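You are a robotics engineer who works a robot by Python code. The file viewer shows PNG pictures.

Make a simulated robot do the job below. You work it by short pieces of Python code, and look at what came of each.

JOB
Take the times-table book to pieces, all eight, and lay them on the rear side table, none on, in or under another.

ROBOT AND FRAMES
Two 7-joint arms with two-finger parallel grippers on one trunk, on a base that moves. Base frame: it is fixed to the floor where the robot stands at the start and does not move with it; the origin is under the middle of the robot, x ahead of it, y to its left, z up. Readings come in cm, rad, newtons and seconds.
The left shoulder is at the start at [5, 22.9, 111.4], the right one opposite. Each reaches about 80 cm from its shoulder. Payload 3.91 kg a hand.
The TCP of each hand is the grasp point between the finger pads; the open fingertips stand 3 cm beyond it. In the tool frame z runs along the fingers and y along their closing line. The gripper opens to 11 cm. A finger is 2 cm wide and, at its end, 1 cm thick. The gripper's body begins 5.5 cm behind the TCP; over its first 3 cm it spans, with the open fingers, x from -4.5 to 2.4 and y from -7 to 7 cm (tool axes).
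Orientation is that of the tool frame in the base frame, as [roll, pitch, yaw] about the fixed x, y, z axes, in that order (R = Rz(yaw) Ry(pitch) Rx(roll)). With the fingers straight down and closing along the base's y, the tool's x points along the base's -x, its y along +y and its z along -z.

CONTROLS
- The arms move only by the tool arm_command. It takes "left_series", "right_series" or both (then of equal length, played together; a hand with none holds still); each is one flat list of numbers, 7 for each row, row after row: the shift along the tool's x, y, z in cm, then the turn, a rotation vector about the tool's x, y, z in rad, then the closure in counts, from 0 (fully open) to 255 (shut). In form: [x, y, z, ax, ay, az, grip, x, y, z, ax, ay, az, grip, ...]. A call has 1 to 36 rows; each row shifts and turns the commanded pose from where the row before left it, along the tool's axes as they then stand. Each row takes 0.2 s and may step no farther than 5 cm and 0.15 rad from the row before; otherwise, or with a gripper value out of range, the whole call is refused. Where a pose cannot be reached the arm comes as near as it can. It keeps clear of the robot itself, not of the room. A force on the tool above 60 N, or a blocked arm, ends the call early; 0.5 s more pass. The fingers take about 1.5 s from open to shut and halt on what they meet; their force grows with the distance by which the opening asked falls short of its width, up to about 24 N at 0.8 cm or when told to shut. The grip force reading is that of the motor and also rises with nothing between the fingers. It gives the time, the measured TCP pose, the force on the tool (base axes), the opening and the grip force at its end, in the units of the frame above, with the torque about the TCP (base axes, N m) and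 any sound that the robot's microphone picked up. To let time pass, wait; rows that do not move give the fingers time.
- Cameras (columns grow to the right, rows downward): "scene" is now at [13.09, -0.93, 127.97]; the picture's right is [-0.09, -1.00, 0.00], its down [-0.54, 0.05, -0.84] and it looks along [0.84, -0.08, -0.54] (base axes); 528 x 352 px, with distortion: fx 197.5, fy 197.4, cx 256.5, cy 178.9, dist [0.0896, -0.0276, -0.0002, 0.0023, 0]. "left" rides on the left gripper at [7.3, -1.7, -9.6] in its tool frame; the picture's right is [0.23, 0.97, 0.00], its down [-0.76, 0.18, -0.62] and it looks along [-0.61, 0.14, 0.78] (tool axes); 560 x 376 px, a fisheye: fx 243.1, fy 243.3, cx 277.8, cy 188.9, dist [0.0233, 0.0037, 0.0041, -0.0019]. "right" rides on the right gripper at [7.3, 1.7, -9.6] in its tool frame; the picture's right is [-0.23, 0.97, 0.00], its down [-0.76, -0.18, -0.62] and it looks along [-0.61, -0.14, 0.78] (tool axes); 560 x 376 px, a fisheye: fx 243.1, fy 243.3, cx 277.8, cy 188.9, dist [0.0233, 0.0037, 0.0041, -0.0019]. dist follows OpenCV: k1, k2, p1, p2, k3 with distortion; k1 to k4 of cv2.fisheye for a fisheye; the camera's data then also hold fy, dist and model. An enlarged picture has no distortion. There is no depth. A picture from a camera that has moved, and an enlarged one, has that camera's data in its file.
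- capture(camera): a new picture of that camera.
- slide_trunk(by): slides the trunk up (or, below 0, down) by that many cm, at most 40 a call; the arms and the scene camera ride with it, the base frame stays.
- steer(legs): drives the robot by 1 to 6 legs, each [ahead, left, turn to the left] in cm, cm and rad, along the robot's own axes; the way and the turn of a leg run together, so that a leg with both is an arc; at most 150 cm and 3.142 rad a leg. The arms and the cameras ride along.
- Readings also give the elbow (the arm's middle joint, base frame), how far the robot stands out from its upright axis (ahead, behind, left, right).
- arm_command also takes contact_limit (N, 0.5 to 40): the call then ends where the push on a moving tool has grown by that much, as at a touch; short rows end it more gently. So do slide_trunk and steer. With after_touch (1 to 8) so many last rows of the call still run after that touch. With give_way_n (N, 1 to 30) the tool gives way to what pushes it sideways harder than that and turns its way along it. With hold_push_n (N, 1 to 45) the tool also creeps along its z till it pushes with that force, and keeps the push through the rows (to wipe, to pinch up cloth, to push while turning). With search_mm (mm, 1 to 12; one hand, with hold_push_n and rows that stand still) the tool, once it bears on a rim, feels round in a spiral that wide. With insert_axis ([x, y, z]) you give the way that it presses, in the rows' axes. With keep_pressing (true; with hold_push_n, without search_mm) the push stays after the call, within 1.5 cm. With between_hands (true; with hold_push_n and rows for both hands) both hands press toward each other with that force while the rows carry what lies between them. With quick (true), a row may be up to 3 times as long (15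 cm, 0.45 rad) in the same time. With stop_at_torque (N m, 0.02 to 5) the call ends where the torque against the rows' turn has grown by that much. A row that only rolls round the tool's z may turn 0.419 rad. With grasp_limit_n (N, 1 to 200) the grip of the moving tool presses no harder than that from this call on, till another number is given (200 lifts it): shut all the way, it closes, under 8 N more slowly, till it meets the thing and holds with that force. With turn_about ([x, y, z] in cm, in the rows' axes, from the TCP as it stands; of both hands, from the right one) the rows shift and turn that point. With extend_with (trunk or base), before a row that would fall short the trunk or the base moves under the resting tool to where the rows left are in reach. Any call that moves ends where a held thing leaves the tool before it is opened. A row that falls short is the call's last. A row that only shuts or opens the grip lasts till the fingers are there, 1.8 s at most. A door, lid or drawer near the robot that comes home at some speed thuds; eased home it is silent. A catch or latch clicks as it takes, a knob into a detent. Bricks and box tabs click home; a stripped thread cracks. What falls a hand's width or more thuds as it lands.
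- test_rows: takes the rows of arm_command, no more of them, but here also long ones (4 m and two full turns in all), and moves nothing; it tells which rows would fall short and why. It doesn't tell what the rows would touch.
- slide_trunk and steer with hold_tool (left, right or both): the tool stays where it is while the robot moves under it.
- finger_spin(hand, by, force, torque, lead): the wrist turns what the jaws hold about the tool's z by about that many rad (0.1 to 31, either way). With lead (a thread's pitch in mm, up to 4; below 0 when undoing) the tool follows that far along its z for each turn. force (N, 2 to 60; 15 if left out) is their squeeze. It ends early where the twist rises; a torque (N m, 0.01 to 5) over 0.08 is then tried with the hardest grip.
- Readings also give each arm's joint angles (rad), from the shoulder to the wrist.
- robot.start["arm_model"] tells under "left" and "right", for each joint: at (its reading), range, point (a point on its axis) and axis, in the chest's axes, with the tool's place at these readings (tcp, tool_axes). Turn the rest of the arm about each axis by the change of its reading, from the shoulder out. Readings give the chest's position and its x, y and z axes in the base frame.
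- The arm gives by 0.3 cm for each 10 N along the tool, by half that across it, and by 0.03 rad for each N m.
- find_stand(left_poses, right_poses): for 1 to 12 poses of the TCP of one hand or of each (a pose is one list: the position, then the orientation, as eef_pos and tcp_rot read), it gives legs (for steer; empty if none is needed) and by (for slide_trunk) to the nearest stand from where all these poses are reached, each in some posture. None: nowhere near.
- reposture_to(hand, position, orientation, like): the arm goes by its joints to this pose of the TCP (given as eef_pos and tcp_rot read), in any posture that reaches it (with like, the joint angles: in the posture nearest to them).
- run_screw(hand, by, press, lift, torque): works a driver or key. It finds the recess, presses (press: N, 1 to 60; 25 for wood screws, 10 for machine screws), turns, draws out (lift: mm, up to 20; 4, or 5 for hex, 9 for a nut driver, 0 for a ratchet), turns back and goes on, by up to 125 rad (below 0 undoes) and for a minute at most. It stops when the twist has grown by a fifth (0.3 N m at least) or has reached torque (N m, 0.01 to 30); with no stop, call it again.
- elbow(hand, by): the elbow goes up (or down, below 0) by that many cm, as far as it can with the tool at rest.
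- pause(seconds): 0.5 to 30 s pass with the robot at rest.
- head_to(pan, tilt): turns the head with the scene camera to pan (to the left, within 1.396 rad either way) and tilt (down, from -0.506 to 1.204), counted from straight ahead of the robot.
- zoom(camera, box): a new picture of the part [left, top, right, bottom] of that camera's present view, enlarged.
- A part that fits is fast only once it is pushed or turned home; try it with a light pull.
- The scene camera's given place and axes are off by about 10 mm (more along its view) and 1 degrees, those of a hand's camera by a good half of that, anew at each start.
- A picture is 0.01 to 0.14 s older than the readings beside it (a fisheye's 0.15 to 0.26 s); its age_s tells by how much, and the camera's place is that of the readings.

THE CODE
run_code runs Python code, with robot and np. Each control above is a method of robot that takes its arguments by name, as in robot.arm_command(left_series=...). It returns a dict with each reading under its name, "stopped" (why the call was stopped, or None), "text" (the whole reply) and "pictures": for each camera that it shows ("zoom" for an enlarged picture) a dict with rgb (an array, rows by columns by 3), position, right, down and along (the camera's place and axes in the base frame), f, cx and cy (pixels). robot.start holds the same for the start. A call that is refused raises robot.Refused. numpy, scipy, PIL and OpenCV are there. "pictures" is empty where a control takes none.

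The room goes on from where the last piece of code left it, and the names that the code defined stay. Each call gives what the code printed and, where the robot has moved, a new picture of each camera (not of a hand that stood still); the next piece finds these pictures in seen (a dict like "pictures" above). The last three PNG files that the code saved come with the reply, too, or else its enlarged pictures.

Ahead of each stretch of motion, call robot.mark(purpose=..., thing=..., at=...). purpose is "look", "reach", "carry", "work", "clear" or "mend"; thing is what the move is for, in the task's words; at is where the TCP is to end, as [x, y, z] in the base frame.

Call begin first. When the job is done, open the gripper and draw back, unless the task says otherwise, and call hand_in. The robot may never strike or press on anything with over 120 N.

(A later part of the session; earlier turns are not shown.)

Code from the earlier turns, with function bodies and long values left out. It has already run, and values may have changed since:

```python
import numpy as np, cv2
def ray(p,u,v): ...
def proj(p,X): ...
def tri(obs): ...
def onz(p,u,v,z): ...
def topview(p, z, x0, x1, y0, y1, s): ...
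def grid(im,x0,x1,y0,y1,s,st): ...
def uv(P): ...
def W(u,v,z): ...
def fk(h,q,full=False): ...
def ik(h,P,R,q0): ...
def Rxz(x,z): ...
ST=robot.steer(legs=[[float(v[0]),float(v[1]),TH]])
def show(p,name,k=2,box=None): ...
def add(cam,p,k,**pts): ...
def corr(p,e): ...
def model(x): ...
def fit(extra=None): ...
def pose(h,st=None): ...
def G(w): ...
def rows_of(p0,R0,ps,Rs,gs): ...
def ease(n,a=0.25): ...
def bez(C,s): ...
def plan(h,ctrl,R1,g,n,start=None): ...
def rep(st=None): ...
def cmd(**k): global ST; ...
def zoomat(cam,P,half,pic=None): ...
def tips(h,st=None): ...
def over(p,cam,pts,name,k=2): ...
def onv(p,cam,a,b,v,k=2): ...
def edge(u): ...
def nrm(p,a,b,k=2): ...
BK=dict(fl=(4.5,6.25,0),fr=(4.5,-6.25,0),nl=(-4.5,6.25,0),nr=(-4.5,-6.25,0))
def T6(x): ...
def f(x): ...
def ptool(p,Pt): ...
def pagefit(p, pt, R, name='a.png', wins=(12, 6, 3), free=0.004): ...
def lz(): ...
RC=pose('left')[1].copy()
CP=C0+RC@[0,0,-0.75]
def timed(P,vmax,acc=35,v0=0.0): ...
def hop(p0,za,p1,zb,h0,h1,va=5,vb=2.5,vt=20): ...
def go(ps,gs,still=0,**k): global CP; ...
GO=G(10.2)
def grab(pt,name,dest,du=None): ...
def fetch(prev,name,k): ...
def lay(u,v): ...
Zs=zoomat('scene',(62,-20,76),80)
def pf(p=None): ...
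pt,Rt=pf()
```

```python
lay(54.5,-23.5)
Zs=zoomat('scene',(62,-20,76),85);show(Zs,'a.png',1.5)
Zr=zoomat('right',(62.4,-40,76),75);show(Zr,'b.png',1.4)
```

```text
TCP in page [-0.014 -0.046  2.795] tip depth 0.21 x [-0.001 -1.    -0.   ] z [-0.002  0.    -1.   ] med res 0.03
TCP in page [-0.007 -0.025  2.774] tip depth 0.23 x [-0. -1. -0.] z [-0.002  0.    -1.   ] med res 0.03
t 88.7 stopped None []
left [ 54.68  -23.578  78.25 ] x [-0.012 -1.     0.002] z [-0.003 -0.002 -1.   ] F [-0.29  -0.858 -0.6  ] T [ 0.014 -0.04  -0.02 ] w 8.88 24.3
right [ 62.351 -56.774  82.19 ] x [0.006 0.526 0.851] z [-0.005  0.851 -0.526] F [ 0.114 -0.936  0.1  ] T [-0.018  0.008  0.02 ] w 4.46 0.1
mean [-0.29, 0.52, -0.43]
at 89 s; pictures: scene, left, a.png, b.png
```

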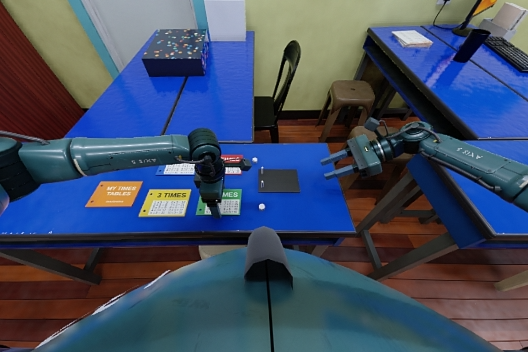

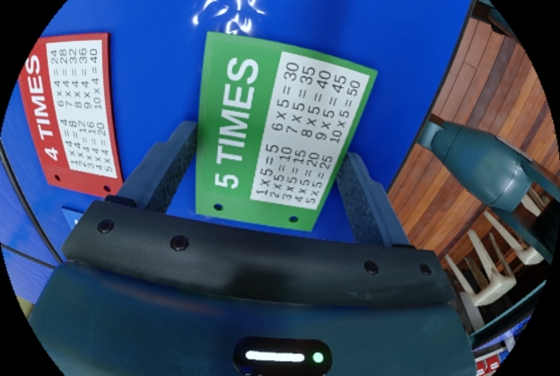

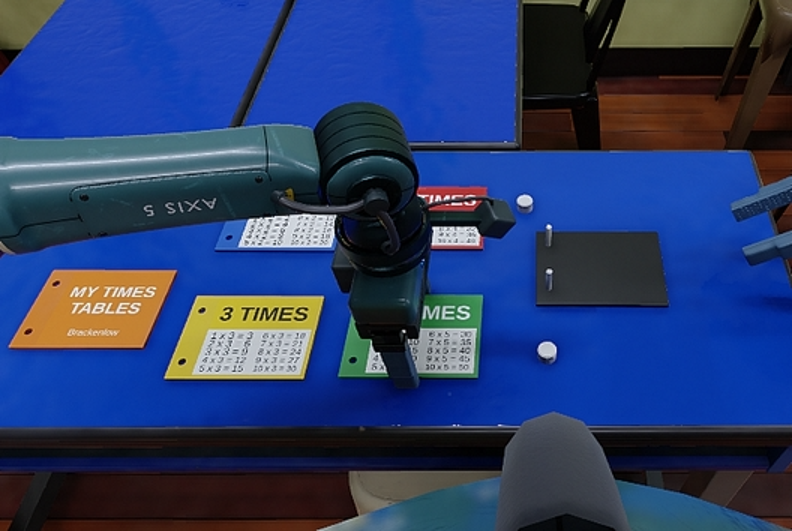

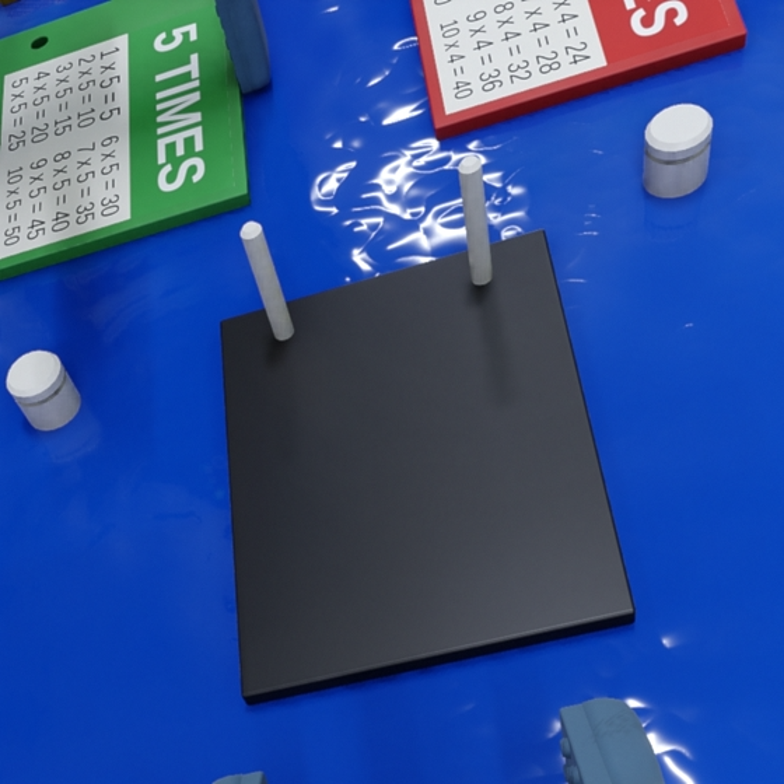

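```python
go([CP+[0,0,-0.1]],255)
robot.mark(purpose="clear", thing="green page of the times-table book", at=list(W(52,-12,99)))
go([CP],0)
Lr=plan('left',[CP+[0,0,12],(52,-12,99)],RC,0,10,start=(CP,RC))
pR,RR=pose('right')
Rr=plan('right',[pR+[0,0,8],(55,-60,99)],RR,0,10)
cmd(left_series=Lr,right_series=Rr)
Zs=zoomat('scene',(62,-17,76),88);show(Zs,'a.png',2)
```

```text
t 89.2 stopped None []
left [ 54.675 -23.564  78.03 ] x [-0.012 -1.     0.002] z [-0.003 -0.002 -1.   ] F [-0.356 -0.054  1.4  ] T [ 0.005 -0.013 -0.01 ] w 8.88 24.1
right [ 62.338 -56.779  82.19 ] x [0.006 0.526 0.851] z [-0.005  0.851 -0.526] F [-0.356 -0.054 -0.2  ] T [ 0.013  0.027 -0.01 ] w 4.46 0.1
t 90.0 stopped None []
left [ 54.679 -23.555  78.02 ] x [-0.01  -1.     0.002] z [-0.002 -0.002 -1.   ] F [0.489 0.103 0.2  ] T [-0.035 -0.028 -0.01 ] w 11.02 0.0
right [ 62.342 -56.77   82.18 ] x [0.006 0.526 0.851] z [-0.005  0.851 -0.526] F [ 0.453 -0.212  0.4  ] T [ 0.014 -0.018 -0.02 ] w 4.46 0.1
mean [0.34, -0.2, 0.34]
t 92.5 stopped None []
left [ 52.204 -11.936  99.16 ] x [-0.013 -1.     0.001] z [-0.001 -0.001 -1.   ] F [-0.206 -0.677  0.9  ] T [ 0.013  0.005 -0.03 ] w 11.02 0.0
right [ 55.023 -60.293  99.11 ] x [0.006 0.528 0.849] z [-0.007  0.849 -0.528] F [-0.852  0.067 -0.2  ] T [-0.008 -0.018 -0.03 ] w 11.0 0.1
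at 92 s; pictures: scene, right, left, a.png
```

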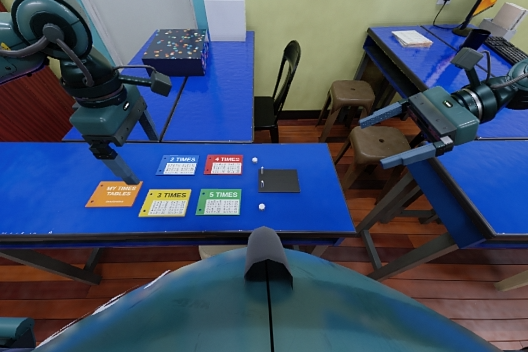

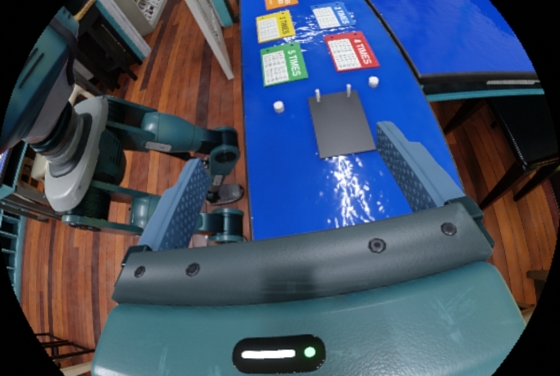

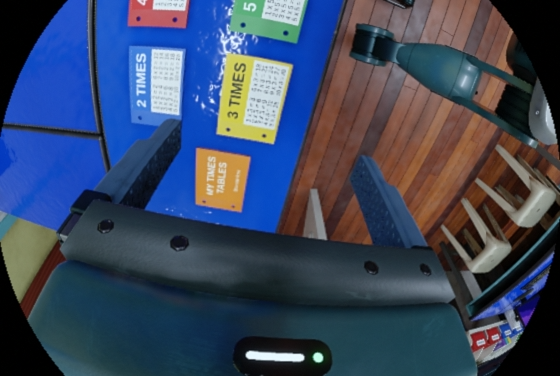

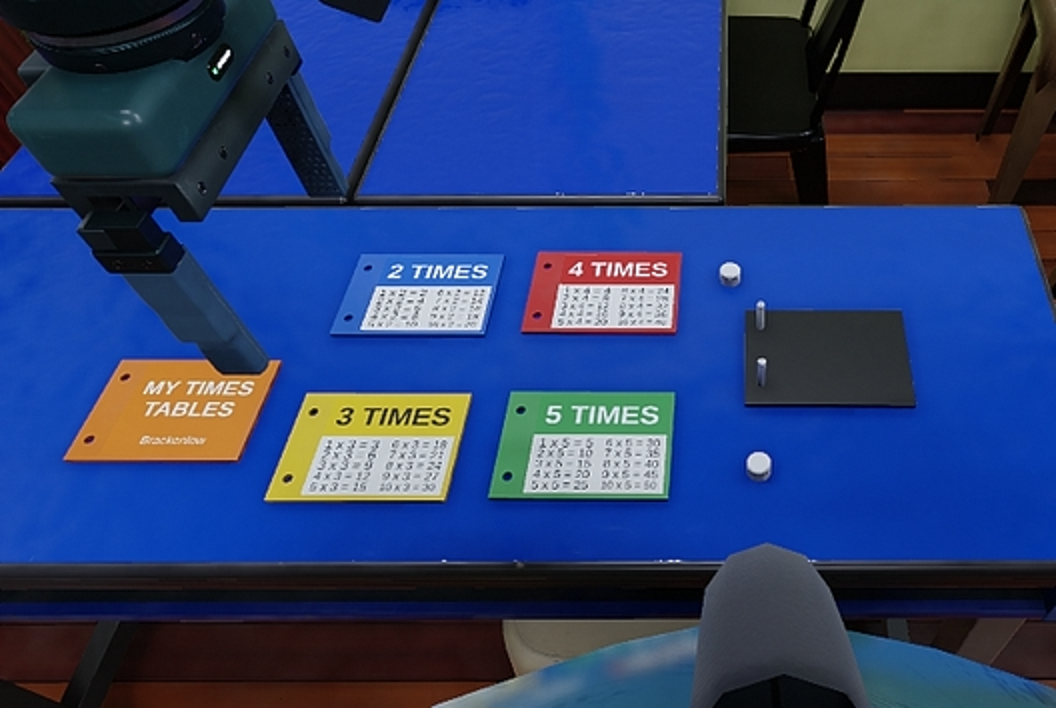

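Request:
hand_in()

```text
Handed in.
```

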